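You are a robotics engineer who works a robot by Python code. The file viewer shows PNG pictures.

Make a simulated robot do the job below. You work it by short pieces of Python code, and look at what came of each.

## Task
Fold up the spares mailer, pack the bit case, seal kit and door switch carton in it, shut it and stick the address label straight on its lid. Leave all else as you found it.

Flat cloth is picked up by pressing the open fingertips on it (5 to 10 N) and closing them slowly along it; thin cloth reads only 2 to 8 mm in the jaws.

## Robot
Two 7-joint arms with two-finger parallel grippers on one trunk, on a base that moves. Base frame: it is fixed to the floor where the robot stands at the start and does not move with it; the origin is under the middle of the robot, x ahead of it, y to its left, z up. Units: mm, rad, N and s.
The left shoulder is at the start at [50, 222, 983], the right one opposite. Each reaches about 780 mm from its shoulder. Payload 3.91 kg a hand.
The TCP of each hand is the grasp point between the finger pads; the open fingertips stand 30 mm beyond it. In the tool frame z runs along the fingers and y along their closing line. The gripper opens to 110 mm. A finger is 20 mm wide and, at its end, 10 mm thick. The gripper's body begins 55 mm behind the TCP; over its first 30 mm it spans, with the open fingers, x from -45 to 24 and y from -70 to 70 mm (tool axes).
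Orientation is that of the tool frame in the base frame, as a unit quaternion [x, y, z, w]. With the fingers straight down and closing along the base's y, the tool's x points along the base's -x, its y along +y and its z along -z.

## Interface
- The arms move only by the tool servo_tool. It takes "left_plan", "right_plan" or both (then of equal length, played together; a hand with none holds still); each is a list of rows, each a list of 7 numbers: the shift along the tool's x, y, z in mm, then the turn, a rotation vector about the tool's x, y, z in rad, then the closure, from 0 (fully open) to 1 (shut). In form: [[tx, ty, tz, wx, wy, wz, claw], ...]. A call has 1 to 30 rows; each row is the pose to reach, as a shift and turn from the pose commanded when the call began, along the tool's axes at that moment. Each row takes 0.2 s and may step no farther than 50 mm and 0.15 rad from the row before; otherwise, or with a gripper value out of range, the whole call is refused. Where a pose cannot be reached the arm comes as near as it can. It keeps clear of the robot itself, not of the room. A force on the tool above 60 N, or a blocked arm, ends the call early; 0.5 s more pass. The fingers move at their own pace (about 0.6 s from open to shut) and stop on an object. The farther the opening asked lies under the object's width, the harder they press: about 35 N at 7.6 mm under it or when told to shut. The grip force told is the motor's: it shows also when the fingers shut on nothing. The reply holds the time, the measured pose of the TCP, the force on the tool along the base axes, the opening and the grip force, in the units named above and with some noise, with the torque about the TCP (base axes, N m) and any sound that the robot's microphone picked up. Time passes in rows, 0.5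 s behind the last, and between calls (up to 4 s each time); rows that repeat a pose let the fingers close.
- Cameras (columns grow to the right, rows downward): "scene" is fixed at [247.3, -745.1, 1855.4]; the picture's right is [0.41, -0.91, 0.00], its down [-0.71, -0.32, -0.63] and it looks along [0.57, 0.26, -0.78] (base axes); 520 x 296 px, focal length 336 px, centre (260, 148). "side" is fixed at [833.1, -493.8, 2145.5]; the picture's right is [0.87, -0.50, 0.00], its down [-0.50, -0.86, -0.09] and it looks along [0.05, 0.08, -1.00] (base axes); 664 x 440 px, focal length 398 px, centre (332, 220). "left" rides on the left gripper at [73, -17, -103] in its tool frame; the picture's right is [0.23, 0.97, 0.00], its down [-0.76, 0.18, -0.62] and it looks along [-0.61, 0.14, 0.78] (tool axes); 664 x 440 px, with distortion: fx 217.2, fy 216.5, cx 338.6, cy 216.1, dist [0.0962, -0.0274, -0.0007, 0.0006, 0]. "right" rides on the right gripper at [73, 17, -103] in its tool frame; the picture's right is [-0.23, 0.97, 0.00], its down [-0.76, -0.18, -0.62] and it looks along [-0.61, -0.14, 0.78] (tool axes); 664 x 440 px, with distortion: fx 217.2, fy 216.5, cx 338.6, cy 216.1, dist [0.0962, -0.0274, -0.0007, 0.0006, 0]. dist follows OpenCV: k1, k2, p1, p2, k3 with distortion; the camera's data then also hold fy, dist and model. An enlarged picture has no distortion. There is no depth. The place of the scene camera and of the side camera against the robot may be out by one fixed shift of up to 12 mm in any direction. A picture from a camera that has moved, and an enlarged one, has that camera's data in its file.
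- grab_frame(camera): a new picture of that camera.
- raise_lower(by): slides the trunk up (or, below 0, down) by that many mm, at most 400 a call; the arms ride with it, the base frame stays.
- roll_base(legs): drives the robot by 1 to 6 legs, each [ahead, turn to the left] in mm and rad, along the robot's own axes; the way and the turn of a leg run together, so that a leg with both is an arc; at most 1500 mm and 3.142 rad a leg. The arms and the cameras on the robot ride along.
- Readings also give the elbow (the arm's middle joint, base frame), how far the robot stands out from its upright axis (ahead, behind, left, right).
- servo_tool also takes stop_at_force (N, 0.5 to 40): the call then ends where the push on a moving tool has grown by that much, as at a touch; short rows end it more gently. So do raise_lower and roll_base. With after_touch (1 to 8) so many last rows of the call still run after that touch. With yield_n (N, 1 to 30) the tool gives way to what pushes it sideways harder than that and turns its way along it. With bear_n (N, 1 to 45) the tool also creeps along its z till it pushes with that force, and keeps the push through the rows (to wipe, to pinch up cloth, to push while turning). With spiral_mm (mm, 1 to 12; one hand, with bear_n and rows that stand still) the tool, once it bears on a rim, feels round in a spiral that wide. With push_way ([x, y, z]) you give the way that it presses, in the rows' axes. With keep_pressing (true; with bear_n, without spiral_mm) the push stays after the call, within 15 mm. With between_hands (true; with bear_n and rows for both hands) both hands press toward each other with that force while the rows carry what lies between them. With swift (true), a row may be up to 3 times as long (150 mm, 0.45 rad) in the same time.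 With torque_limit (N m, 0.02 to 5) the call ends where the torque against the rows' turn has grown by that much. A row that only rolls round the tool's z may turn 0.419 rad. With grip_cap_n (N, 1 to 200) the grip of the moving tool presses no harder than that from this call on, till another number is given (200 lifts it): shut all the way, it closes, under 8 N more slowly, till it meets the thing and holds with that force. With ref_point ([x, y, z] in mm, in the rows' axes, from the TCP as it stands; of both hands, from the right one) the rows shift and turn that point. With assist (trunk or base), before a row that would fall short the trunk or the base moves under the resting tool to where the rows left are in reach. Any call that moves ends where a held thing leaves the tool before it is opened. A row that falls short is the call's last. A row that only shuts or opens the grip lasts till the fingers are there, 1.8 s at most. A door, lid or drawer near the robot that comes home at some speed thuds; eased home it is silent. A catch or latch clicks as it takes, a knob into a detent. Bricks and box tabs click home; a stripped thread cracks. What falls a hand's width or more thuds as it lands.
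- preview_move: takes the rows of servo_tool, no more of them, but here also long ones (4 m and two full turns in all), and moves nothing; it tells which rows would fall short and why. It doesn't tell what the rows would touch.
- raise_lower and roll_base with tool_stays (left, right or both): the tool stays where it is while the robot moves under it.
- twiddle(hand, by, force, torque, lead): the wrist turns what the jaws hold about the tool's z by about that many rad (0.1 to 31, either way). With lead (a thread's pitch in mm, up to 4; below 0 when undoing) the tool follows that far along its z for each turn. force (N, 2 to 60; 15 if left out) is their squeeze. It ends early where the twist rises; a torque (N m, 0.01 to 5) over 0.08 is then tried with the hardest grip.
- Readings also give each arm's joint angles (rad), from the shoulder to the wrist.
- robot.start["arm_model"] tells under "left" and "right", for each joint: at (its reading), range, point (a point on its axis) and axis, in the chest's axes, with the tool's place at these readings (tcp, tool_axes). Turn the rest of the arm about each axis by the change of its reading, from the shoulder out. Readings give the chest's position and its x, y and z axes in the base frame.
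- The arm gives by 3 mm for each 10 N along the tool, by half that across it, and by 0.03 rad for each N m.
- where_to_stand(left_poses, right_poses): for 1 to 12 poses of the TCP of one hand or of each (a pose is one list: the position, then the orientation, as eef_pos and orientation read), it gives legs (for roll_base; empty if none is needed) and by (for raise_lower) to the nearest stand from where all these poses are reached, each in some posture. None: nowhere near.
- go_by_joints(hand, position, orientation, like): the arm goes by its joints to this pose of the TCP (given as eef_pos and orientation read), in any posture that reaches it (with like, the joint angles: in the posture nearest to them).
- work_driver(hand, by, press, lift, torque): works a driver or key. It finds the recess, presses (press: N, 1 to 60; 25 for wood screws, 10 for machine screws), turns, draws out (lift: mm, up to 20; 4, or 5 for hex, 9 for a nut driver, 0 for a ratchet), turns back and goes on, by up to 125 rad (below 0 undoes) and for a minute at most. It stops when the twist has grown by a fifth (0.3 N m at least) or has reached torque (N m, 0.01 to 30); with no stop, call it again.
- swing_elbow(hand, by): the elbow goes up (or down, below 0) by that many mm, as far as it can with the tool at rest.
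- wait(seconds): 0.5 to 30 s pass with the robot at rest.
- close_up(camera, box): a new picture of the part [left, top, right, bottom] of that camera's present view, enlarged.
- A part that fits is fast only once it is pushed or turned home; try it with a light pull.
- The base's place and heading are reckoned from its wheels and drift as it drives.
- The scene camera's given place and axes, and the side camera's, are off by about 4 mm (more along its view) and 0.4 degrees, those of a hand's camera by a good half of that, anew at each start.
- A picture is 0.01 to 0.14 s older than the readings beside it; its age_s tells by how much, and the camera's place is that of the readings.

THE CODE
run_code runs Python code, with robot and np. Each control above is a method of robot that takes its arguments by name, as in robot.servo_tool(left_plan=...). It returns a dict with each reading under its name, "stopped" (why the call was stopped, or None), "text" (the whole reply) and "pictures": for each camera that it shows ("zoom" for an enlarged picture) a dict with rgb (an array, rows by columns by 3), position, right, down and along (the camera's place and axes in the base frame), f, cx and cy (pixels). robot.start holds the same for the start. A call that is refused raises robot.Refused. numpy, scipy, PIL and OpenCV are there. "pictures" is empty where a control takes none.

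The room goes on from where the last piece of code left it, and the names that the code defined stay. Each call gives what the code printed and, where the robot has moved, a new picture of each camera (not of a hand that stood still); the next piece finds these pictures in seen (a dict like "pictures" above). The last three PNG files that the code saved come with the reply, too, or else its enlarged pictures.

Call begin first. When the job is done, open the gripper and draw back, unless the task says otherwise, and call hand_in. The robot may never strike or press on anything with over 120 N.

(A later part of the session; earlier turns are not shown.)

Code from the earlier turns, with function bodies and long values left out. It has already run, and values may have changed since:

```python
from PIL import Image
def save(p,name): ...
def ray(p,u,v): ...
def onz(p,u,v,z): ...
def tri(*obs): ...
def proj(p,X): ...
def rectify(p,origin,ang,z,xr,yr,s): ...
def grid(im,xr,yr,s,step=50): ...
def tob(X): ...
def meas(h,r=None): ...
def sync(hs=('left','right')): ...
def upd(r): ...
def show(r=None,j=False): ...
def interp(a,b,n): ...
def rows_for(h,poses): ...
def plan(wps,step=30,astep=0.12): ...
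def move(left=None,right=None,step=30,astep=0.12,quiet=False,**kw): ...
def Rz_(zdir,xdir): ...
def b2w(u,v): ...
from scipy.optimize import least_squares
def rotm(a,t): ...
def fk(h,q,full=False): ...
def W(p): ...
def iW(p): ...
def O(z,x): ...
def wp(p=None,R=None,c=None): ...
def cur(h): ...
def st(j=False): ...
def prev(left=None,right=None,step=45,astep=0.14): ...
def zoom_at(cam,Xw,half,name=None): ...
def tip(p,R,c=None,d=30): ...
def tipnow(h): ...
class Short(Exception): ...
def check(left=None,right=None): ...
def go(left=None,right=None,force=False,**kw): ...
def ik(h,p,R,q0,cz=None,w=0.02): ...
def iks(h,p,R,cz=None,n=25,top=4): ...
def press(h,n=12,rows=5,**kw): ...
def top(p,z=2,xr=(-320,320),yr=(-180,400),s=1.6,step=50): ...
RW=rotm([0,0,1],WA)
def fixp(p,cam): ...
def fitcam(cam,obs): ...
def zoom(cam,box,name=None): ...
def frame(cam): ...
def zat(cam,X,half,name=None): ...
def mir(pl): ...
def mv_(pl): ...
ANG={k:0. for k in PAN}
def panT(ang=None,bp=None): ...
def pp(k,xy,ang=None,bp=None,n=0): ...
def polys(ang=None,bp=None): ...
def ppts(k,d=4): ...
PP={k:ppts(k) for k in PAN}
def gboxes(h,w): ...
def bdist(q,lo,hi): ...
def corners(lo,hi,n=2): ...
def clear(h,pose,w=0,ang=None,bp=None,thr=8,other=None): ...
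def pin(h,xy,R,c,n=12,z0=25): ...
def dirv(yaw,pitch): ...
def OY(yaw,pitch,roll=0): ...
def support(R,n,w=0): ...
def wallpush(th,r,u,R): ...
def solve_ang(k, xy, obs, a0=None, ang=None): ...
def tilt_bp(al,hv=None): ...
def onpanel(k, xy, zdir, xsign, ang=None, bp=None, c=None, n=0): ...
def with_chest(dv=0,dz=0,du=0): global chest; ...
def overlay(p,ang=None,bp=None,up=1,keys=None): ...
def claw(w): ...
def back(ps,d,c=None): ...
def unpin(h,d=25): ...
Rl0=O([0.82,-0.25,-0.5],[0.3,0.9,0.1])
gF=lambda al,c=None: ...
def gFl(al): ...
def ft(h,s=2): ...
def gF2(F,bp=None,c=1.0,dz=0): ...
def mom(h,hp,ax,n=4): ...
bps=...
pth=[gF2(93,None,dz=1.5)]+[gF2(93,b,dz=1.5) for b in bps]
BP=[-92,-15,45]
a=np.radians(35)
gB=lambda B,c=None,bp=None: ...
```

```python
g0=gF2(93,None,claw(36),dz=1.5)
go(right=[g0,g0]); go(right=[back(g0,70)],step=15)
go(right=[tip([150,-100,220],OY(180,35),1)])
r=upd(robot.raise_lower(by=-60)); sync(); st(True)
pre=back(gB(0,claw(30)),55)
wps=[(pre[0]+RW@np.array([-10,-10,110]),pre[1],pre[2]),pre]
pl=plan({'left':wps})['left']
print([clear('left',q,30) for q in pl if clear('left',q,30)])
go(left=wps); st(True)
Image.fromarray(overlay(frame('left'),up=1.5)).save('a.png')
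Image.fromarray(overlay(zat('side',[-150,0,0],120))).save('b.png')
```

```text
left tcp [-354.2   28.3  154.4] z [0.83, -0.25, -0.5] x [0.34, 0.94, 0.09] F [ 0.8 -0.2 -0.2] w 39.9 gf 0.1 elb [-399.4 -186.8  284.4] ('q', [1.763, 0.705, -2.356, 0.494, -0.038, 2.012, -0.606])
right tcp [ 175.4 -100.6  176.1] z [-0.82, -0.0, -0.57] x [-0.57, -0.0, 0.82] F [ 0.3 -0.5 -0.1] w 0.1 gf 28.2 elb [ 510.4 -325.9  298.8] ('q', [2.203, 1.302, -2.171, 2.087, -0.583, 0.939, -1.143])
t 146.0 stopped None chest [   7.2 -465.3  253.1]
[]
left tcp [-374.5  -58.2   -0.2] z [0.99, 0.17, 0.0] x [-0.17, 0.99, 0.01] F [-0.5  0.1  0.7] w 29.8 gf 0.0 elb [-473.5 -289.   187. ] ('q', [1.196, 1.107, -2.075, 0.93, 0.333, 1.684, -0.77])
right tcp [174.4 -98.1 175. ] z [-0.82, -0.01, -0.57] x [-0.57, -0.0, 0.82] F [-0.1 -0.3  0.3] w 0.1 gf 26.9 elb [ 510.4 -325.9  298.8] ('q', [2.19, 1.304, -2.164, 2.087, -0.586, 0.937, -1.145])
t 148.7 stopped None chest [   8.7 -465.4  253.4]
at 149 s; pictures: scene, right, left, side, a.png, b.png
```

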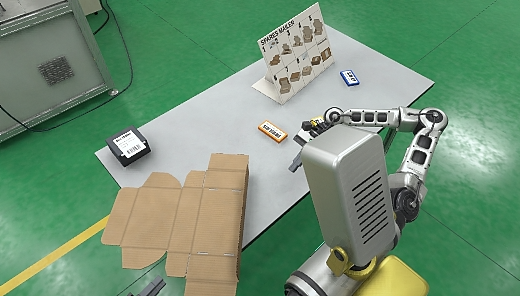

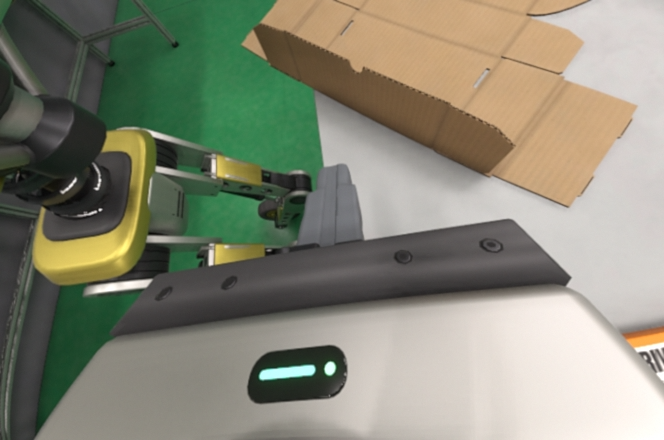

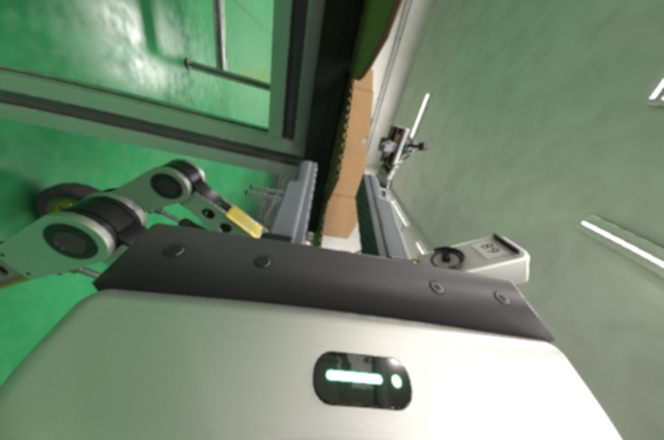

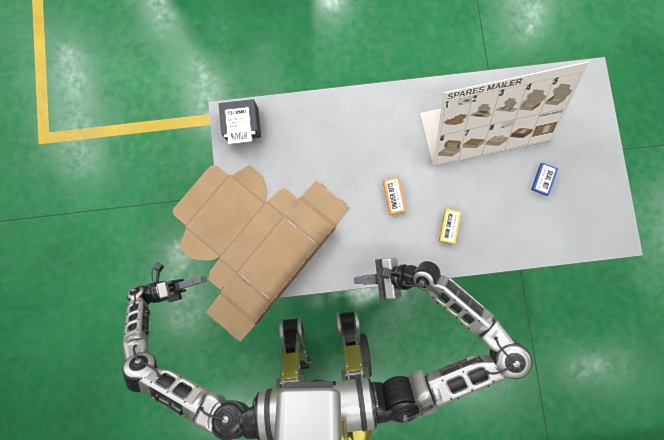

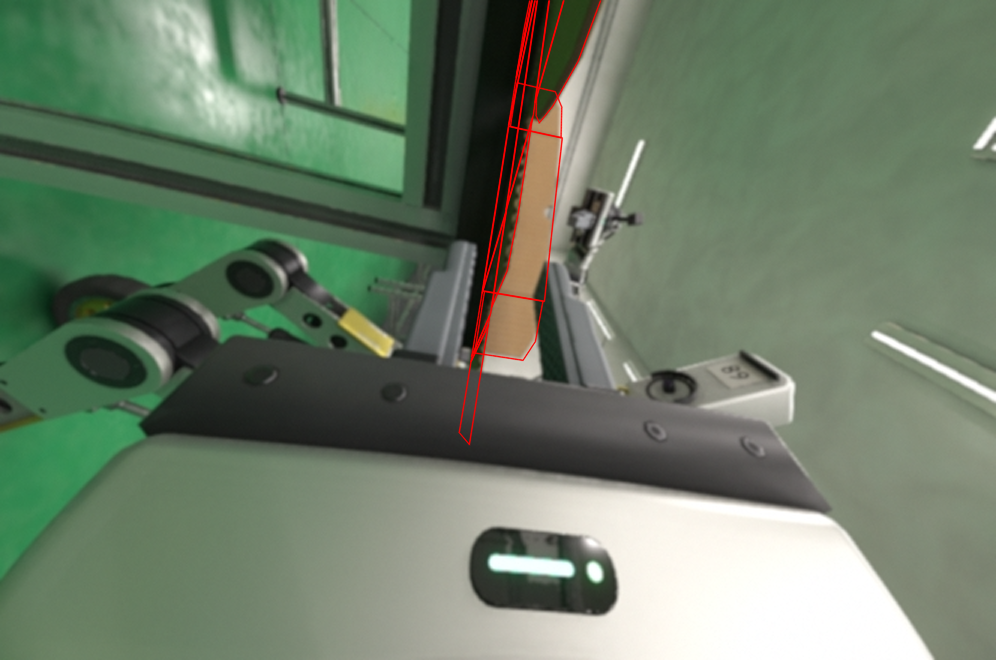

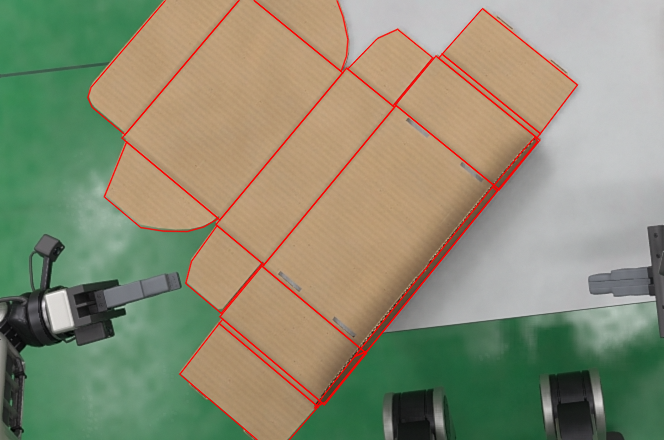

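```python
ANG['F']=94
go(left=[gB(0,claw(30))],step=10); st()
go(left=[gB(0,1.0)]*3,grip_cap_n=45); st()
print(check(left=[gB(B,1.0) for B in range(15,136,15)]))
go(left=[gB(B,1.0) for B in range(5,61,5)],step=8,astep=0.05); st(True)
Image.fromarray(overlay(zat('scene',[-150,0,80],130),{'B':60},up=1.5)).save('a.png')
Image.fromarray(overlay(zat('side',[-150,0,0],120),{'B':60})).save('b.png')
```

```text
left tcp [-319.   -52.1    1.8] z [0.98, 0.18, -0.0] x [-0.18, 0.98, 0.0] F [-0.5 -0.3  0.4] w 29.8 gf 0.1 elb [-481.6 -294.7  199.7] 
right tcp [174.4 -98.1 174.9] z [-0.82, -0.01, -0.57] x [-0.57, -0.0, 0.82] F [-0.1  0.2  0.3] w 0.1 gf 27.1 elb [ 510.4 -325.9  298.8] 
t 150.2 stopped None chest [   8.8 -465.3  253.4]
left tcp [-319.   -52.     1.6] z [0.98, 0.18, -0.0] x [-0.18, 0.98, 0.0] F [-0.4  0.4 -0.1] w 1.8 gf 35.2 elb [-481.6 -294.7  199.7] 
right tcp [174.3 -98.  174.9] z [-0.82, -0.01, -0.57] x [-0.57, -0.0, 0.82] F [0.4 0.4 0.2] w 0.1 gf 27.3 elb [ 510.4 -325.9  298.8] 
t 151.2 stopped None chest [   8.6 -465.3  253.4]
(False, 'left hand would fall short: row 9 (row 9: joint 4 at its end (1 is at the shoulder); short by 4.0 mm and 0.07 rad; the last pose is in reach with the trunk moved by 50.0 mm; with assist the robot looks for a place from which the rows are in reach)')
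left tcp [-300.5  -69.    48.7] z [0.79, 0.38, -0.49] x [0.11, 0.7, 0.71] F [-0.  -0.4  1.8] w 2.3 gf 34.5 elb [-512.  -403.   248.2] ('q', [1.539, 1.559, -1.925, 1.861, -0.48, 0.749, -0.946])
right tcp [174.5 -98.1 174.9] z [-0.82, -0.01, -0.57] x [-0.57, -0.0, 0.82] F [ 0.2  0.8 -0.1] w 0.1 gf 27.5 elb [ 510.4 -325.9  298.8] ('q', [2.19, 1.304, -2.164, 2.087, -0.586, 0.937, -1.145])
t 156.3 stopped None chest [   8.8 -465.4  253.4]
at 156 s; pictures: scene, left, side, a.png, b.png
```

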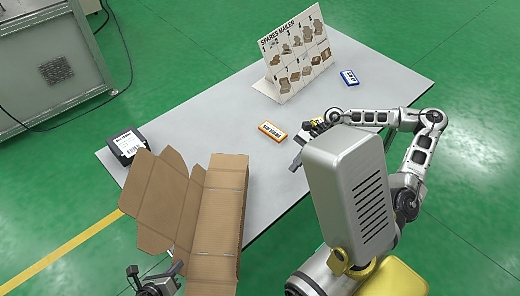

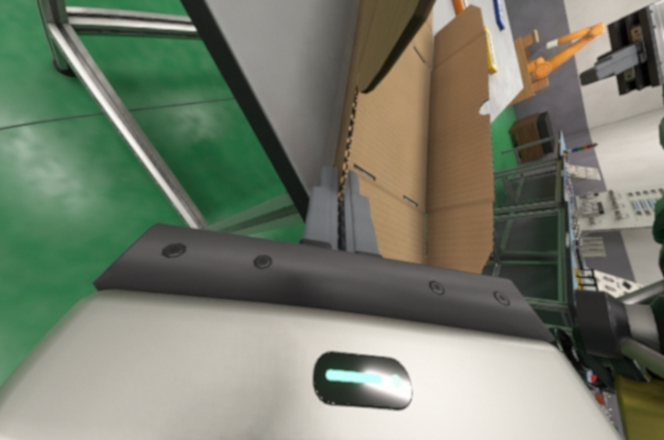

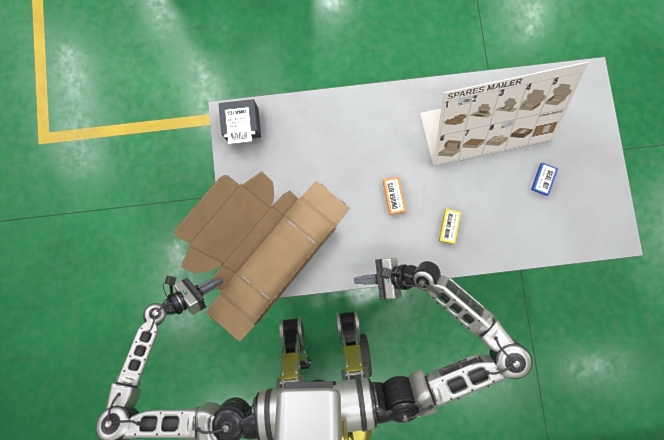

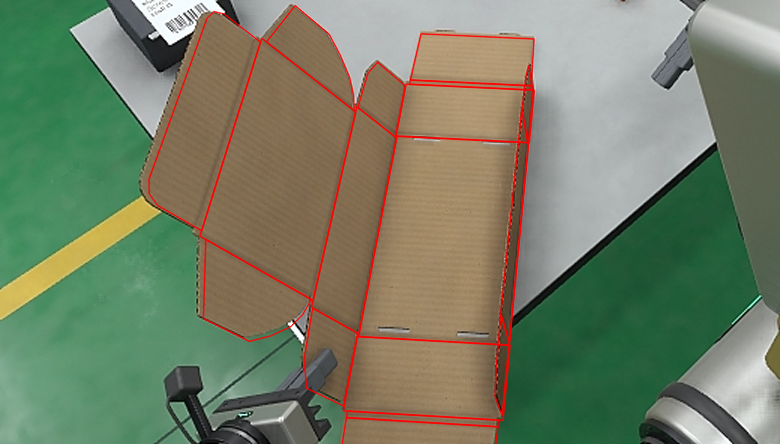

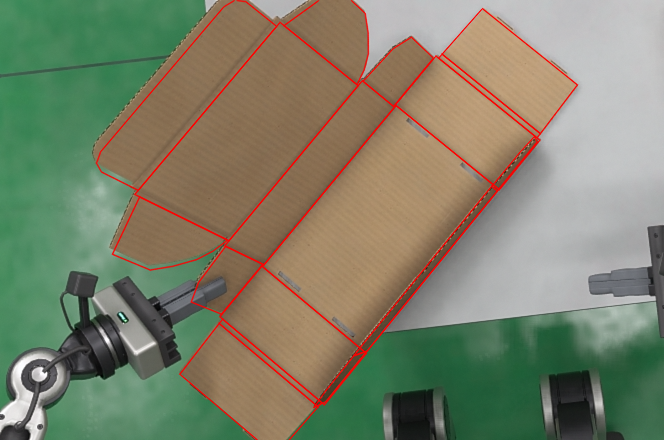

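```python
go(left=[gB(B,1.0) for B in range(65,91,5)],step=8,astep=0.05)
r=upd(robot.raise_lower(by=70,tool_stays='left')); sync(); st(True)
go(left=[gB(B,1.0) for B in range(90,121,5)],step=8,astep=0.05); st()
hp=pp('base',(0,81.5)); axB=rotm([0,0,1],np.radians(BP[2]))@np.array([-1,0,0])
print(mom('left',hp,axB,2))
go(left=[gB(B,1.0) for B in (125,130,136)],step=8,astep=0.05); st(True); print(mom('left',hp,axB,2))
Image.fromarray(overlay(zat('scene',[-150,0,80],130),{'B':136},up=1.5)).save('a.png')
Image.fromarray(overlay(zat('side',[-120,-30,0],120),{'B':136})).save('b.png')
```

```text
left tcp [-279.9  -90.6   55.8] z [0.58, 0.58, -0.57] x [0.4, 0.41, 0.82] F [-0.5 -0.8  2. ] w 2.3 gf 35.7 elb [-511.6 -420.3  307.8] ('q', [1.361, 1.614, -1.946, 2.133, -0.972, 0.206, -1.031])
right tcp [ 173.8 -100.2  244.7] z [-0.82, -0.0, -0.57] x [-0.57, -0.0, 0.82] F [0.2 0.3 0.1] w 0.1 gf 26.9 elb [ 510.9 -323.6  361.5] ('q', [2.225, 1.299, -2.168, 2.082, -0.574, 0.955, -1.127])
t 160.7 stopped None chest [   9.3 -465.2  314. ]
left tcp [-261.8 -106.6   48.2] z [0.38, 0.78, -0.49] x [0.7, 0.11, 0.71] F [ 0.1 -0.4  5.1] w 2.3 gf 34.9 elb [-511.7 -408.4  312.4] 
right tcp [175.2 -99.7 244.4] z [-0.82, -0.0, -0.57] x [-0.57, -0.0, 0.82] F [-0.1  0.8  0.3] w 0.1 gf 28.0 elb [ 512.7 -323.2  365.2] 
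t 166.4 stopped None chest [   8.7 -465.7  326.1]
(0.204, array([ 0.4, -0.5,  5.6]))
left tcp [-255.5 -115.5   39.5] z [0.29, 0.87, -0.4] x [0.82, -0.01, 0.57] F [1.4 0.8 7.2] w 2.3 gf 35.1 elb [-509.7 -395.9  289.7] ('q', [0.642, 1.48, -1.628, 2.318, -0.897, -0.695, -2.026])
right tcp [175.3 -99.8 244.1] z [-0.82, -0.01, -0.57] x [-0.57, -0.0, 0.82] F [-0.2  0.   0.3] w 0.1 gf 27.4 elb [ 511.5 -323.4  363.4] ('q', [2.103, 1.316, -2.072, 2.086, -0.618, 0.948, -1.126])
t 169.1 stopped None chest [   9.  -465.6  326.2]
(0.383, array([1.8, 0.6, 7. ]))
at 170 s; pictures: scene, right, left, side, a.png, b.png
```

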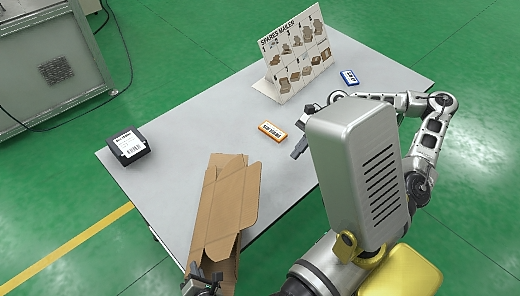

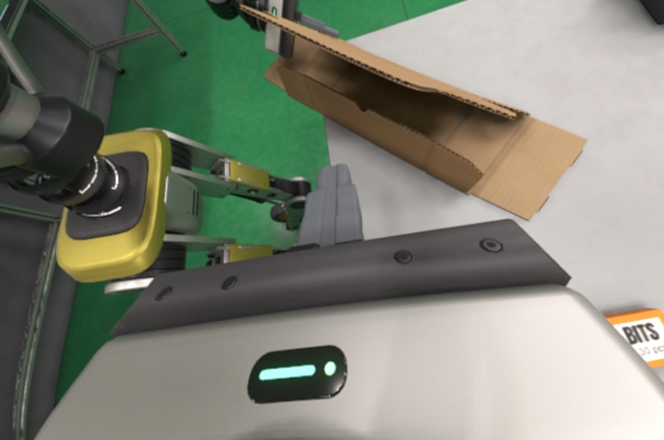

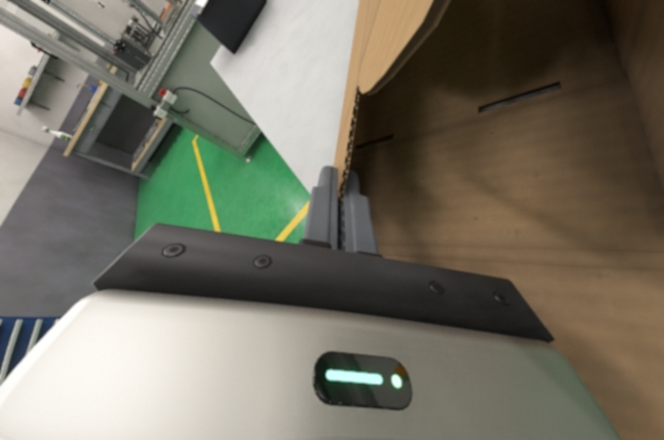

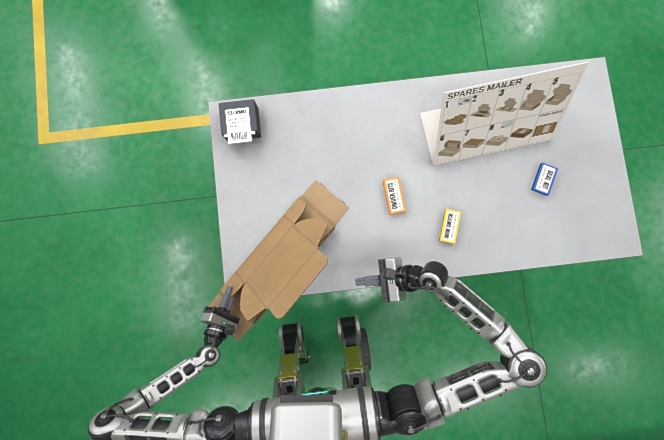

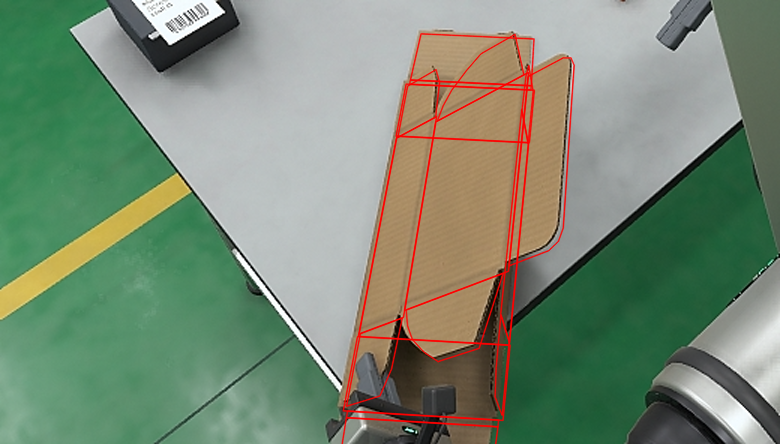

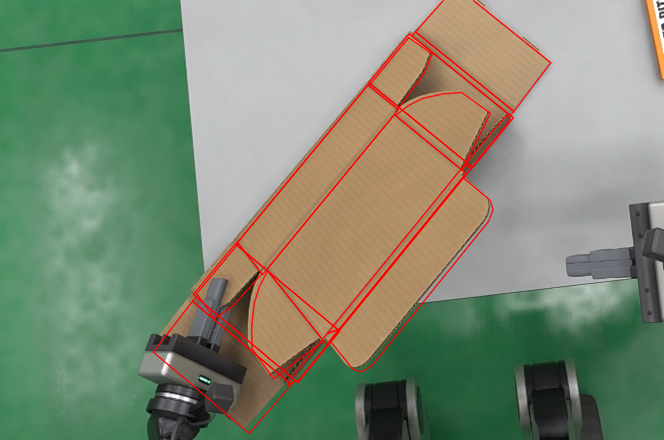

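```python
def gBz(B,c=1.0,dz=0.5):
    p,R_,c=gB(B,c); return (p+[0,0,dz],R_,c)
go(left=[gBz(B) for B in range(130,94,-5)],step=8,astep=0.05); print(mom('left',hp,axB,3))
go(left=[gBz(94,claw(14))]*3); go(left=[gBz(94,claw(36))]*2)
Image.fromarray(overlay(frame('left'),{'B':94},up=1.5)).save('a.png')
Image.fromarray(overlay(zat('side',[-120,-30,0],120),{'B':94})).save('b.png'); st()
```

```text
(-0.021, array([-1.4, -1.4,  8. ]))
left tcp [-280.   -90.9   53.7] z [0.55, 0.61, -0.57] x [0.45, 0.36, 0.82] F [-0.6 -0.7  0.6] w 36.1 gf 0.0 elb [-510.4 -396.9  338.8] 
right tcp [174.9 -99.6 244.1] z [-0.82, -0.0, -0.57] x [-0.57, -0.0, 0.82] F [-0.3 -0.   0.1] w 0.1 gf 27.0 elb [ 511.5 -323.4  363.4] 
t 179.0 stopped None chest [   7.9 -467.3  324.7]
at 179 s; pictures: scene, left, side, a.png, b.png
```

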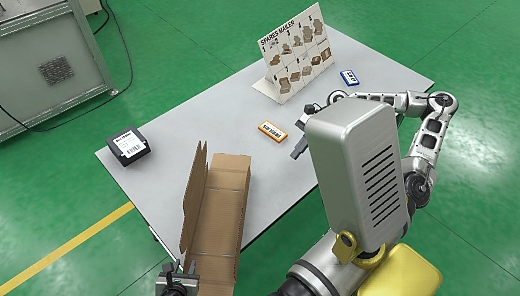

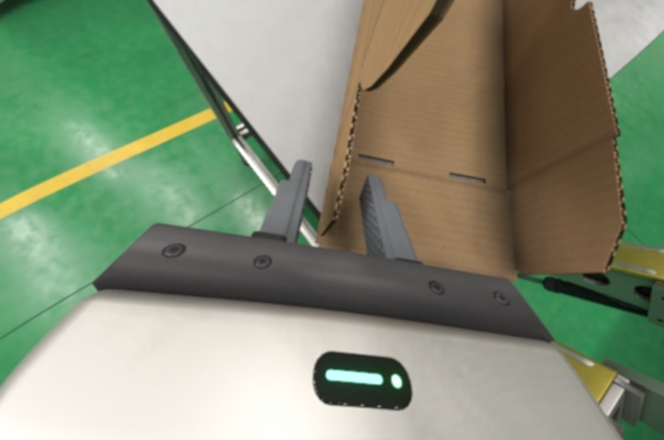

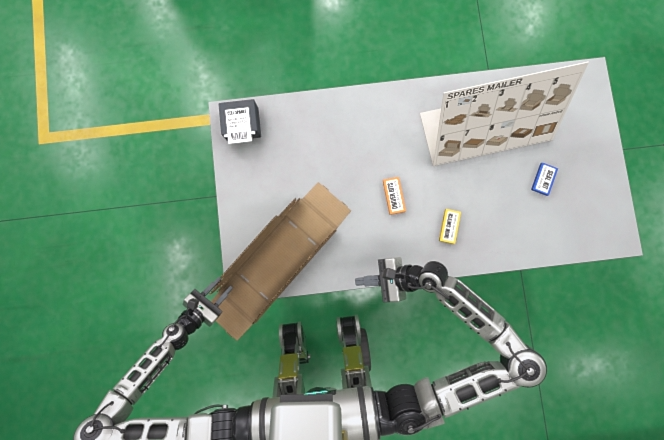

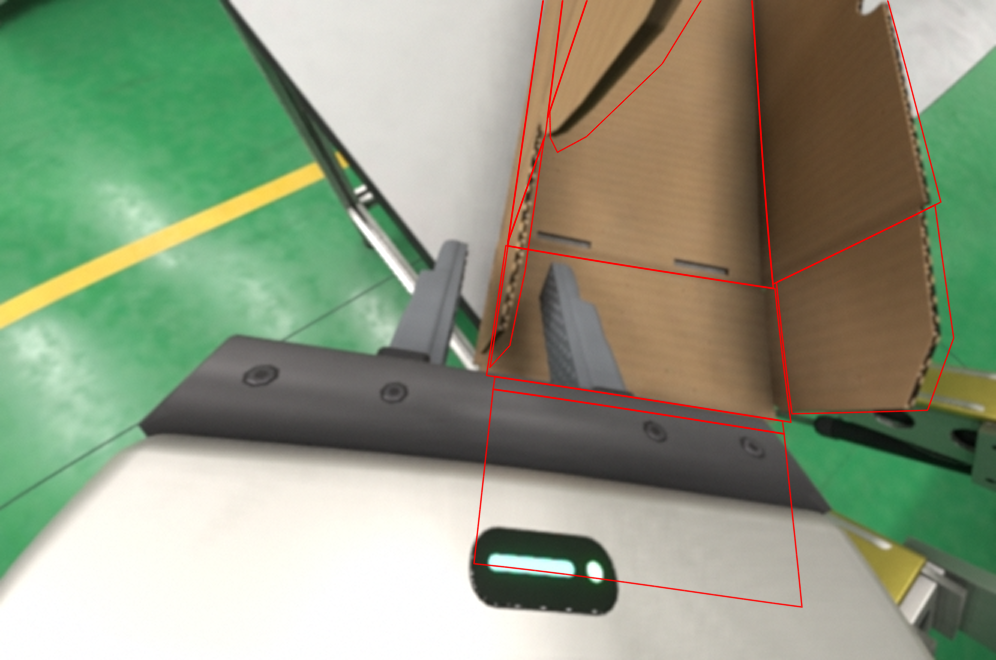

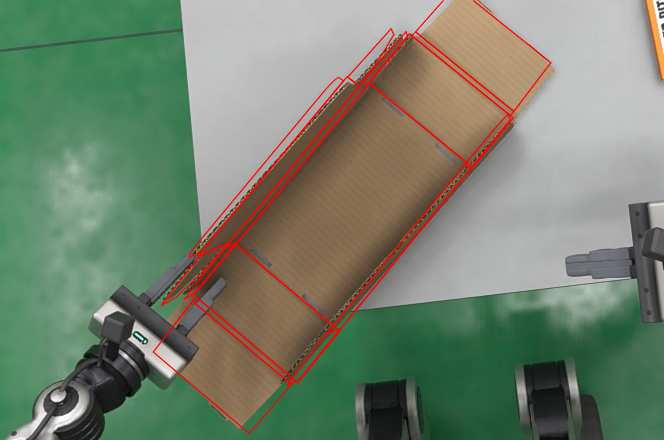

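```python
ANG['B']=94
go(left=[back(gBz(94,claw(36)),70)],step=15)
go(left=[tip([-330,-150,200],O([0.45,0.35,-0.8],[0.5,0.7,0.5]),1)]); st(True)
def brown(im):
    im=im.astype(float); return (im[...,0]-im[...,2])/(im.sum(2)/3+8)
def fit(obs,names,apply=True):
    def un(x):
        bp=list(BP); a={}
        for n,v in zip(names,x):
            if n in ('x','y','th'): bp[('x','y','th').index(n)]=v
            else: a[n]=v
        return a,bp
    def res(x):
        a,bp=un(x); return np.concatenate([proj(p,W(pp(k,xy[:2],a,bp,xy[2] if len(xy)>2 else 0)))[0]-np.array(uv) for p,uv,k,xy in obs])
    x0=[BP[('x','y','th').index(n)] if n in ('x','y','th') else ANG[n] for n in names]
    s_=least_squares(res,x0); a,bp=un(s_.x); print(dict(zip(names,np.round(s_.x,1).tolist())),'res',np.round(s_.fun,1))
    if apply: BP[:]=bp; ANG.update(a)
def autobp(p,keys,names=('x','y','th'),apply=True,rng=6):
    # match outer silhouette edges (brown against not brown) of the listed flat panels
    from scipy.ndimage import map_coordinates,gaussian_filter
    im=np.asarray(p['rgb']).astype(float); m=((im[...,0]>im[...,2]*1.22)&(im[...,0]>im[...,1]*1.05)&(im[...,0]>45)).astype(float); m=gaussian_filter(m,0.8)
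    for it in range(3):
        obs=[]
        for k,(a_,b_) in keys:
            a_=np.array(a_,float);b_=np.array(b_,float)
            for t in np.linspace(0.08,0.92,12):
                q=a_+(b_-a_)*t; u0=proj(p,W(pp(k,q,n=1.0)))[0]; u1=proj(p,W(pp(k,q+(b_-a_)*0.01,n=1.0)))[0]; d=(u1-u0)/np.linalg.norm(u1-u0); n=np.array([d[1],-d[0]])
                R_=rng*p['f']/1340; ts=np.arange(-R_,R_,0.25); v=map_coordinates(m,[u0[1]+n[1]*ts,u0[0]+n[0]*ts],order=1,mode='nearest')
                cr=np.where(np.diff((v>0.5).astype(int))!=0)[0]
                if len(cr)==1: obs.append((k,q,u0+n*ts[cr[0]],n))
        def un(x):
            bp=list(BP); a={}
            for n,v in zip(names,x):
                if n in ('x','y','th'): bp[('x','y','th').index(n)]=v
                else: a[n]=v
            return a,bp
        def res(x):
            a,bp=un(x); T=panT(a,bp); return np.array([(proj(p,W(T[k][0]@np.array([*q,1.0])+T[k][1]))[0]-uv)@n for k,q,uv,n in obs])
        x0=[BP[('x','y','th').index(n)] if n in ('x','y','th') else ANG[n] for n in names]
        s_=least_squares(res,x0,loss='soft_l1'); a,bp=un(s_.x); BP[:]=bp; ANG.update(a)
    print(dict(zip(names,np.round(s_.x,1).tolist())),'n',len(obs),'med',np.round(np.median(abs(s_.fun)),2))
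EDG={}
for s_,n in ((1,'R'),(-1,'L')):
    EDG[n]=[('I'+n,((211.3*s_,78),(286.7*s_,75.5))),('I'+n,((211.3*s_,-78),(286.7*s_,-75.5))),('I'+n,((286.7*s_,-24),(286.7*s_,24)))]
p=zat('side',[-92,-15,0],130); autobp(p,EDG['L']+EDG['R'],rng=9)
Image.fromarray(overlay(p,up=1.5)).save('a.png')
```

```text
left tcp [-344.4 -161.6  225. ] z [0.45, 0.35, -0.82] x [0.48, 0.68, 0.55] F [ 0.9 -0.7  0.8] w 0.2 gf 26.9 elb [-387.7 -439.6  567.7] ('q', [0.147, 2.571, -0.684, 2.232, 0.119, 0.684, -1.48])
right tcp [174.8 -99.5 244.1] z [-0.82, -0.0, -0.57] x [-0.57, -0.0, 0.82] F [0.2 0.5 0.5] w 0.1 gf 27.7 elb [ 511.5 -323.4  363.4] ('q', [2.122, 1.314, -2.087, 2.086, -0.611, 0.948, -1.126])
t 182.1 stopped None chest [   8.8 -464.5  324.9]
{'x': -92.5, 'y': -14.1, 'th': 42.7} n 72 med 0.33
at 182 s; pictures: scene, left, side, a.png
```

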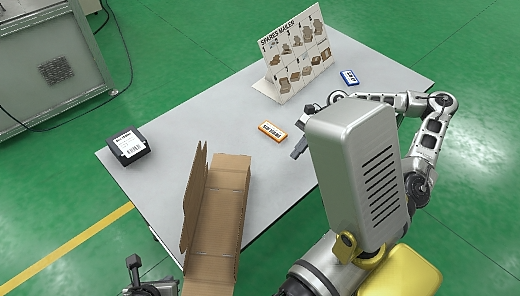

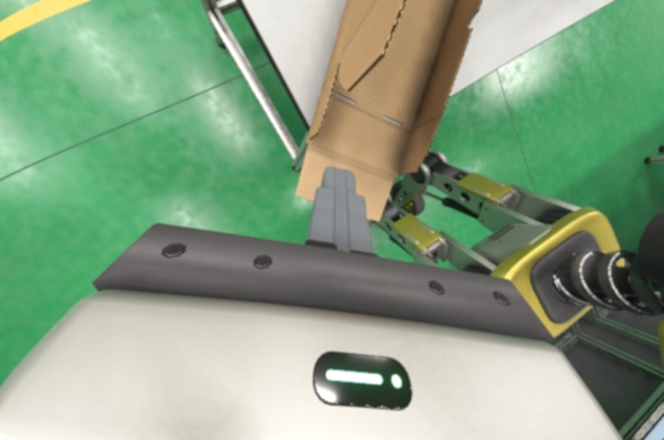

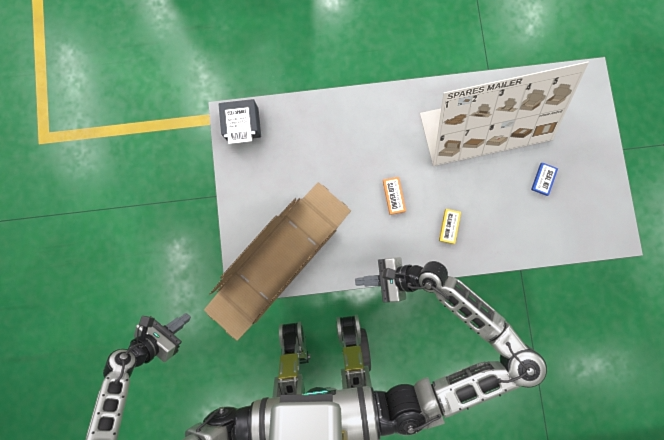

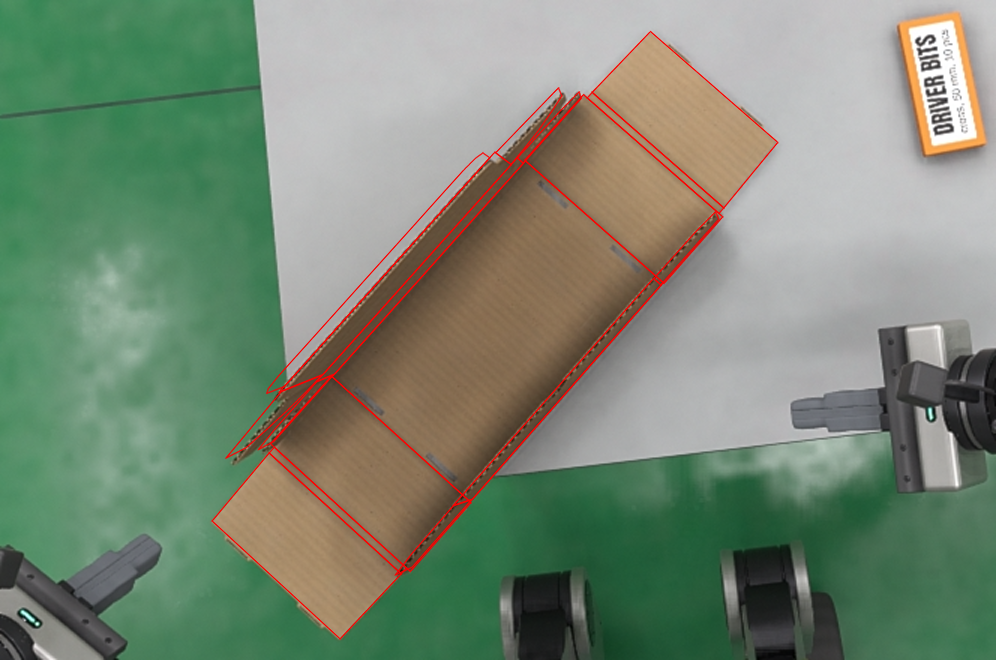

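```python
ANG['lid']=2
g0=gF2(94,None,claw(36),dz=1.5)
go(right=[back(g0,70)]); go(right=[g0],step=15)
go(right=[gF2(94,None,1.0,dz=1.5)]*3); st()
b0=list(BP); bps=[[np.interp(s_,[0,1],[b0[0],0]),np.interp(s_,[0,1],[b0[1],-40]),np.interp(s_,[0,1],[b0[2],0])] for s_ in np.linspace(0.1,1,10)]+[[0,-82,0]]
go(right=[gF2(94,b,dz=2.0) for b in bps],step=10,astep=0.05); BP[:]=[0,-82,0]; st(True)
g0=gF2(94,None,claw(36),dz=1.5); go(right=[g0,g0]); go(right=[back(g0,70)],step=15)
r=upd(robot.roll_base(legs=[[-50,0]])); sync(); st(True)
p=zat('side',[0,-60,0],130); autobp(p,EDG['L']+EDG['R'],rng=9)
Image.fromarray(overlay(p,up=1.5)).save('a.png')
```

```text
left tcp [-344.3 -161.5  224.7] z [0.45, 0.35, -0.82] x [0.48, 0.68, 0.56] F [ 0.5 -0.6 -0.1] w 0.2 gf 26.6 elb [-389.5 -444.8  564.6] 
right tcp [-61.3 -90.1  72.7] z [-0.49, -0.52, -0.7] x [-0.55, -0.44, 0.71] F [-0.6 -0.5  0.6] w 2.8 gf 34.5 elb [ 262.8 -117.3  322.3] 
t 186.8 stopped None chest [   8.1 -465.8  325.1]
left tcp [-344.2 -161.5  224.7] z [0.45, 0.35, -0.82] x [0.48, 0.68, 0.56] F [-0.7  0.2  0.2] w 0.2 gf 26.8 elb [-389.5 -444.8  564.6] ('q', [0.157, 2.555, -0.682, 2.232, 0.094, 0.681, -1.459])
right tcp [ -27.8 -159.1   72.5] z [-0.71, -0.04, -0.71] x [-0.71, 0.05, 0.71] F [-0.   0.5  3.1] w 2.8 gf 35.1 elb [ 302.9 -137.4  422.1] ('q', [1.957, 0.302, -2.454, 2.155, -0.607, -0.087, -0.88])
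t 192.3 stopped None chest [   8.1 -465.8  325.2]
left tcp [-343.  -209.7  224.2] z [0.45, 0.35, -0.82] x [0.48, 0.68, 0.56] F [-0.5 -0.4  0.5] w 0.2 gf 26.4 elb [-387.6 -498.3  562.8] ('q', [0.157, 2.552, -0.684, 2.227, 0.094, 0.688, -1.457])
right tcp [  21.9 -202.8  122.4] z [-0.7, -0.05, -0.71] x [-0.71, 0.05, 0.7] F [-0.2  0.4 -0.2] w 35.7 gf 0.0 elb [ 371.9 -223.4  445.7] ('q', [2.112, 0.55, -2.457, 2.264, -0.63, 0.112, -0.899])
t 195.7 stopped None chest [  10.6 -514.5  324.8]
{'x': 0.5, 'y': -81.4, 'th': -0.2} n 72 med 0.33
at 196 s; pictures: scene, right, left, side, a.png
```

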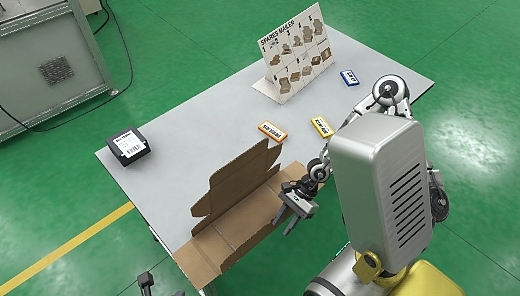

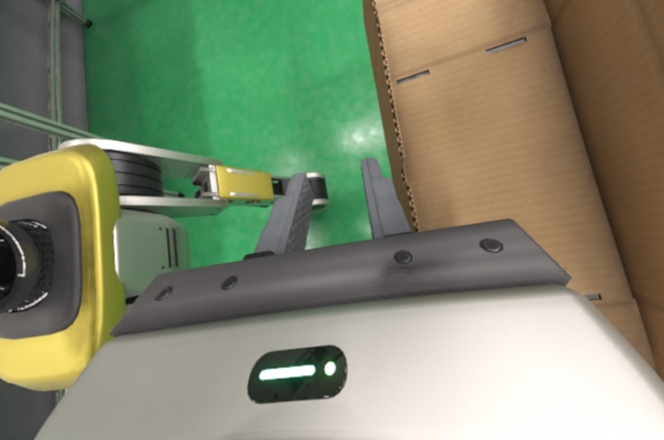

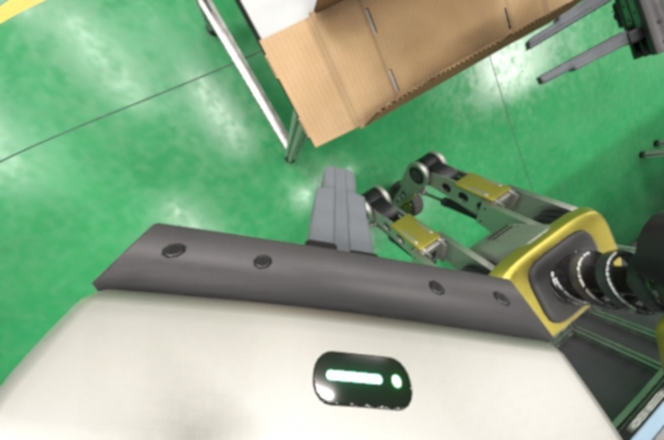

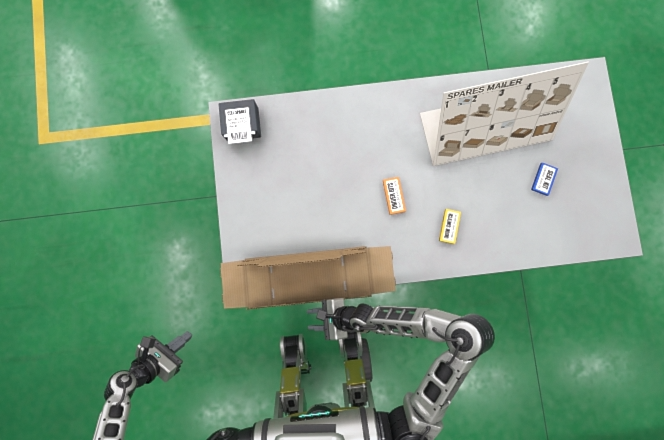

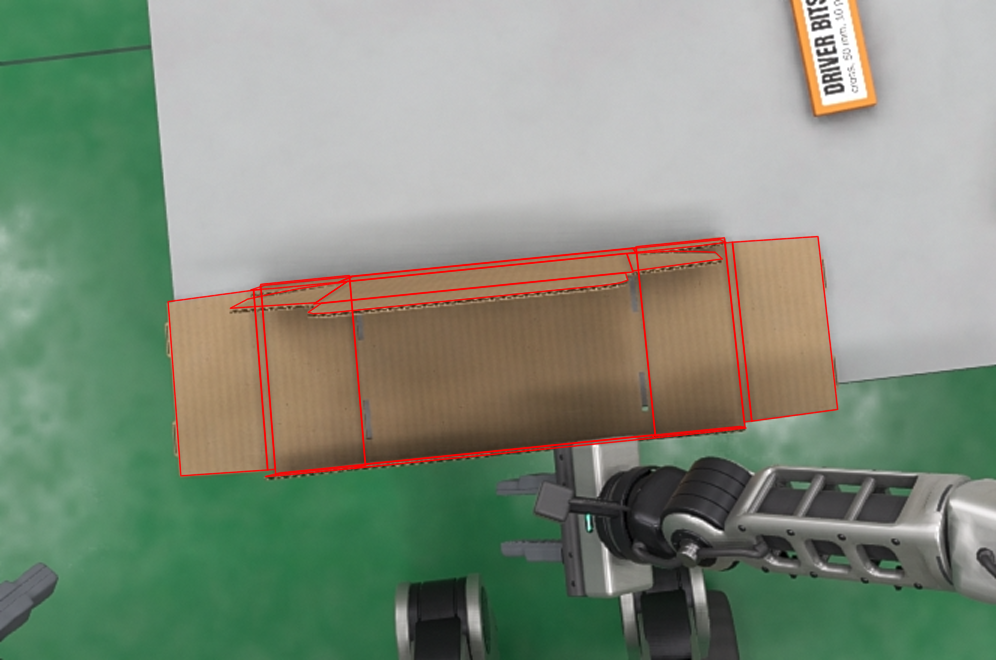

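```python
ANG['B']=95; ANG['F']=93
def B2(p): return rotm([0,0,1],np.radians(BP[2]))@np.array(p,float)+np.array([BP[0],BP[1],0])
def OB(z,x): 
    Rb=rotm([0,0,1],np.radians(BP[2])); return O(Rb@np.array(z,float),Rb@np.array(x,float))
def pdist(h,pose,w,k,T,parts=('tip+','tip-','fin+','fin-')):
    p=iW(pose[0]);R=RW.T@pose[1]; q=(PP[k]@T[k][0].T+T[k][1]-p)@R; g=gboxes(h,w)
    return min(bdist(q,*g[b]).min() for b in parts)-1.3
def pusher(h,k,xy,ang,R,w=0,gap=0,side=-1):
    T=panT(ang); c=T[k][0]@np.array([*xy,0.])+T[k][1]; n=side*T[k][0][:,2]
    d=45
    for i in range(12):
        e=pdist(h,tip(c+n*d,R),w,k,T)-gap
        if abs(e)<0.1: break
        d-=e
    return tip(c+n*d,R,claw(w))
def tiltO(s_,t,yaw=0):
    # tool leaning outward (side s_) by t deg, camera toward the robot
    Rr=rotm([0,0,1],np.radians(yaw))@rotm([0,1,0],np.radians(t*s_)); return OB(Rr@[0,0,-1],Rr@[0,-1,0])
Rv=tiltO(1,0)
pinL=tip(B2([-35,-15,2]),Rv,claw(60)); print(clear('left',pinL,60))
def earpath(h,k,s_,oth,verbose=True,top=136):
    front=k[0]=='F'; out=[]
    for e in [-12]+list(range(0,121,15))+[top]:
        t=0 if front else np.interp(e,[0,45,105],[38,38,0])
        R=tiltO(s_,t,0 if front else s_*np.interp(e,[0,30],[12,0]))
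        ps=pusher(h,k,(s_*np.interp(e,[0,60],[182,176]),(-1 if front else 1)*(81.5+18)),{k:e},R); out.append(ps)
        if verbose: print(e,iW(ps[0]+ps[1][:,2]*30),[c for c in clear(h,ps,0,{k:max(e,0)},other=oth) if not (c[2]==k and c[1][:3] in('tip','fin'))])
    return out
pFR=earpath('right','FR',1,(*pinL[:2],60)); pBR=earpath('right','BR',1,(*pinL[:2],60))
```

```text
[(0.0, 'tip+', 'base'), (0.0, 'tip-', 'base'), (3.0, 'tip+', 'table'), (3.0, 'tip-', 'table')]
-12 [ 177.9 -188.3   20. ] []
0 [ 182.2 -174.3   19.3] []
15 [ 182.5 -161.8   18.6] []
30 [ 180.6 -150.3   18. ] []
45 [ 175.  -137.6   17.4] []
60 [ 167.  -127.1   16.8] []
75 [ 155.2 -116.8   16.3] []
90 [ 140.4 -110.3   15.9] []
105 [ 129.5 -106.9   15.8] []
120 [ 116.7 -106.3   15.7] []
136 [ 101.9 -110.1   15.9] []
-12 [179.1  21.3  20.7] []
0 [182.8   9.6  19.7] []
15 [182.5  -4.8  18.4] []
30 [178.7 -18.6  17.2] []
45 [171.  -31.5  16.1] [(7.2, 'body', 'DR')]
60 [159.9 -41.7  15.2] [(-5.9, 'body', 'DR'), (7.7, 'wrist', 'DR')]
75 [148.7 -49.5  14.5] [(-10.7, 'motor', 'DR'), (-10.1, 'w2', 'DR'), (-8.4, 'wrist', 'DR'), (1.2, 'body', 'DR')]
90 [135.4 -54.1  14.1] [(-19.7, 'w2', 'DR'), (-6.8, 'motor', 'DR'), (-4.3, 'wrist', 'DR'), (0.2, 'w2', 'lid'), (5.7, 'wrist', 'lid'), (6.2, 'body', 'DR'), (6.2, 'body', 'lid')]
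105 [130.  -57.5  13.8] [(-20.4, 'w2', 'T'), (-18.2, 'w2', 'lid'), (-17.3, 'w2', 'DR'), (-3.7, 'motor', 'DR'), (-3.7, 'motor', 'lid'), (-1.4, 'wrist', 'DR'), (-1.4, 'wrist', 'lid')]
120 [117.6 -58.2  13.7] [(-19.6, 'w2', 'T'), (-17.4, 'w2', 'lid'), (-16.5, 'w2', 'DR'), (-3.1, 'motor', 'lid'), (-2.9, 'motor', 'DR'), (-0.6, 'wrist', 'DR'), (-0.5, 'wrist', 'lid')]
136 [103.  -54.9  14. ] [(-22.6, 'w2', 'T'), (-20.7, 'w2', 'lid'), (-19.8, 'w2', 'DR'), (-5.9, 'motor', 'DR'), (-5.9, 'motor', 'lid'), (-3.6, 'wrist', 'DR'), (-3.6, 'wrist', 'lid'), (7.7, 'body', 'DR'), (7.7, 'body', 'lid')]
at 196 s; pictures: none, as the robot has not moved
```

```python
def leanO(s_,t,f):
    z=np.array([-s_*np.tan(np.radians(t)),np.tan(np.radians(f)),-1]); return OB(z,[0,-1,0])
def earpath(h,k,s_,oth,verbose=True,top=136):
    front=k[0]=='F'; out=[]
    for e in [-12]+list(range(0,121,15))+[top]:
        R=leanO(s_,0,0) if front else leanO(s_,np.interp(e,[0,45,105],[38,38,5]),np.interp(e,[0,30,75],[-8,0,17]))
        ps=pusher(h,k,(s_*np.interp(e,[0,60],[182,178]),(-1 if front else 1)*(81.5+20)),{k:e},R); out.append(ps)
        cl=[c for c in clear(h,ps,0,{k:max(e,0)},other=oth) if not (c[2]==k and c[1][:3] in('tip','fin'))]
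        if verbose or cl: print(e,iW(ps[0]+ps[1][:,2]*30),cl)
    return out
ANG['FR']=93; pBR=earpath('right','BR',1,(*pinL[:2],60)); ANG['FR']=0
up=lambda ps,d,c=None:(ps[0]+[0,0,d],ps[1],ps[2] if c is None else c)
go(right=[tip([150,-200,130],OY(170,55),1)]); 
go(right=[tip([180,-190,130],O([0,0,-1],[-0.7,-0.7,0]),1),up(pFR[0],100)]); st(True)
go(left=[tip([-200,-150,170],O([0.2,0,-1],[1,0,0]),claw(60))])
go(left=[tip(B2([-35,-15,130]),Rv,claw(60))]); st(True)
```

```text
-12 [178.9  22.   22.8] []
0 [182.8   8.8  21.6] []
15 [182.9  -5.5  20.3] []
30 [179.8 -18.9  19.2] []
45 [172.1 -32.6  18. ] [(7.4, 'body', 'DR')]
60 [162.2 -42.9  17.1] []
75 [149.8 -51.4  16.3] []
90 [135.6 -56.3  15.9] []
105 [123.5 -57.9  15.7] [(-0.1, 'fin+', 'FR'), (5.5, 'fin-', 'FR'), (6.9, 'tip+', 'FR')]
120 [108.1 -55.2  16. ] [(2.1, 'fin-', 'FR')]
136 [ 95.2 -49.8  16.4] []
left tcp [-342.9 -209.7  224.2] z [0.45, 0.36, -0.82] x [0.48, 0.68, 0.56] F [-0.1 -0.  -0.1] w 0.2 gf 26.4 elb [-389.8 -494.6  564. ] ('q', [0.159, 2.553, -0.682, 2.227, 0.096, 0.689, -1.457])
right tcp [ 179.3 -189.4  149.4] z [0.0, 0.0, -1.0] x [-0.0, -1.0, -0.0] F [ 0.  -0.1  0. ] w 0.0 gf 27.5 elb [ 443.8 -271.8  418.5] ('q', [2.093, 0.864, -2.093, 2.295, -1.388, 1.278, -1.808])
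t 201.0 stopped None chest [   9.4 -515.   326. ]
PREVIEW: left hand would fall short: row 2 (row 2: joint 1, 2 at its end (1 is at the shoulder); short by 67.0 mm and 0.559 rad; another posture of the arm reaches the last pose; with assist the robot looks for a place from which the rows are in reach)
Traceback (most recent call last):
  File "code44", line 17, in <module>
    go(left=[tip(B2([-35,-15,130]),Rv,claw(60))]); st(True)
    ~~^^^^^^^^^^^^^^^^^^^^^^^^^^^^^^^^^^^^^^^^^^^
  File "code16", line 13, in go
    if not force: raise Short(t)
                  ^^^^^^^^^^^^^^
Short: left hand would fall short: row 2 (row 2: joint 1, 2 at its end (1 is at the shoulder); short by 67.0 mm and 0.559 rad; another posture of the arm reaches the last pose; with assist the robot looks for a place from which the rows are in reach)
at 203 s; pictures: scene, right, left, side
```

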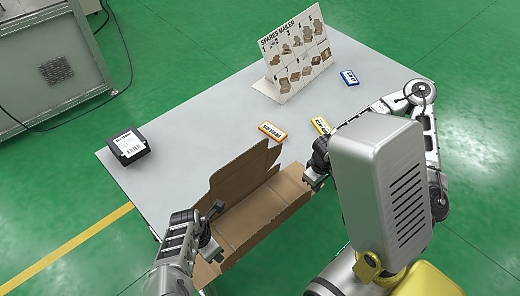

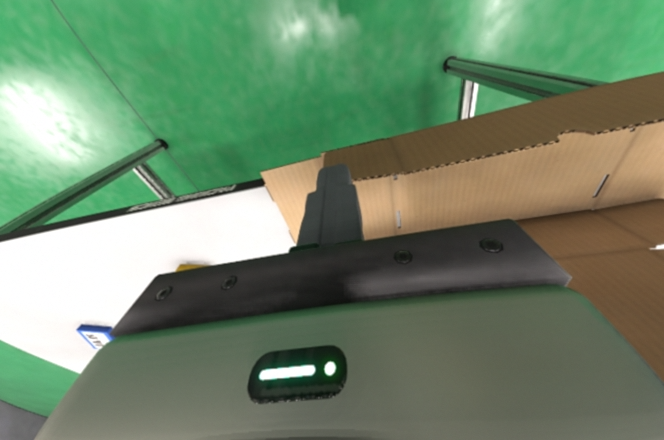

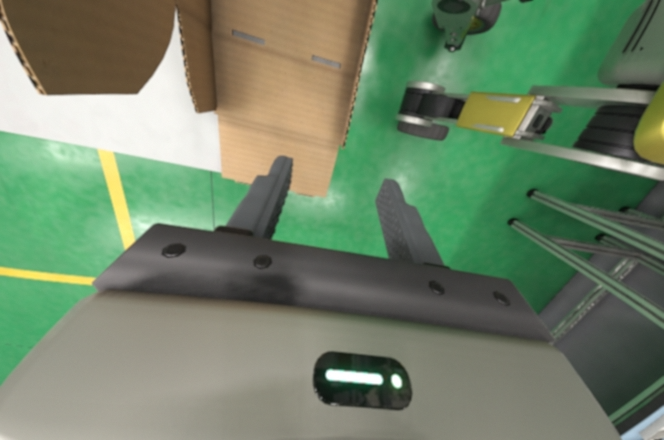

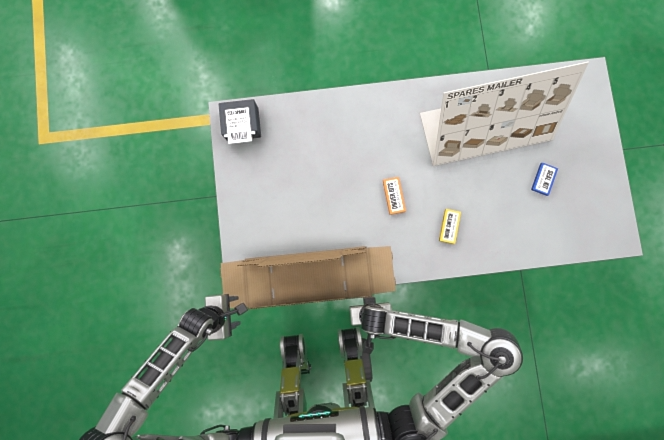

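```python
st(True)
r=upd(robot.swing_elbow(hand='left',by=-200)); sync(['left']); st(True)
print(check(left=[tip(B2([-35,-15,130]),Rv,claw(60)),pinL]))
pBR=earpath('right','BR',1,(*pinL[:2],60),False); ANG['BR']=93; pFR=earpath('right','FR',1,(*pinL[:2],60),False); ANG['BR']=0
```

```text
left tcp [-206.5 -148.7  199.9] z [0.2, 0.0, -0.98] x [0.98, -0.0, 0.2] F [-0.5  0.2 -0.3] w 60.0 gf 0.1 elb [-382.1 -348.9  543.1] ('q', [-0.431, 2.539, 0.316, 2.098, -0.658, 0.838, -1.051])
right tcp [ 179.1 -189.5  149.3] z [-0.0, 0.0, -1.0] x [-0.0, -1.0, -0.0] F [0.8 0.8 1.1] w 0.0 gf 27.2 elb [ 443.1 -274.1  420.4] ('q', [2.093, 0.862, -2.093, 2.295, -1.389, 1.276, -1.803])
t 203.3 stopped None chest [   9.5 -515.1  326.4]
left tcp [-205.6 -149.   201.7] z [0.19, -0.0, -0.98] x [0.98, 0.0, 0.19] F [0.8 0.6 0.2] w 60.0 gf 0.2 elb [-470.9 -329.7  390.9] ('q', [-1.117, 2.061, 1.264, 2.098, -1.229, 1.389, -0.614])
right tcp [ 179.3 -189.3  149.8] z [-0.0, 0.0, -1.0] x [-0.0, -1.0, -0.0] F [-0.7 -0.2  0. ] w 0.0 gf 26.9 elb [ 442.  -274.1  422.4] ('q', [2.105, 0.859, -2.103, 2.295, -1.382, 1.269, -1.805])
t 205.2 stopped None chest [   9.5 -515.   326. ]
(False, 'left hand would fall short: row 2, 3 (row 2: joint 1, 2 at its end (1 is at the shoulder); short by 66.0 mm and 0.559 rad; another posture of the arm reaches the last pose; with assist the robot looks for a place from which the rows are in reach)')
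45 [172.1 -32.6  18. ] [(7.4, 'body', 'DR')]
at 205 s; pictures: scene, side
```

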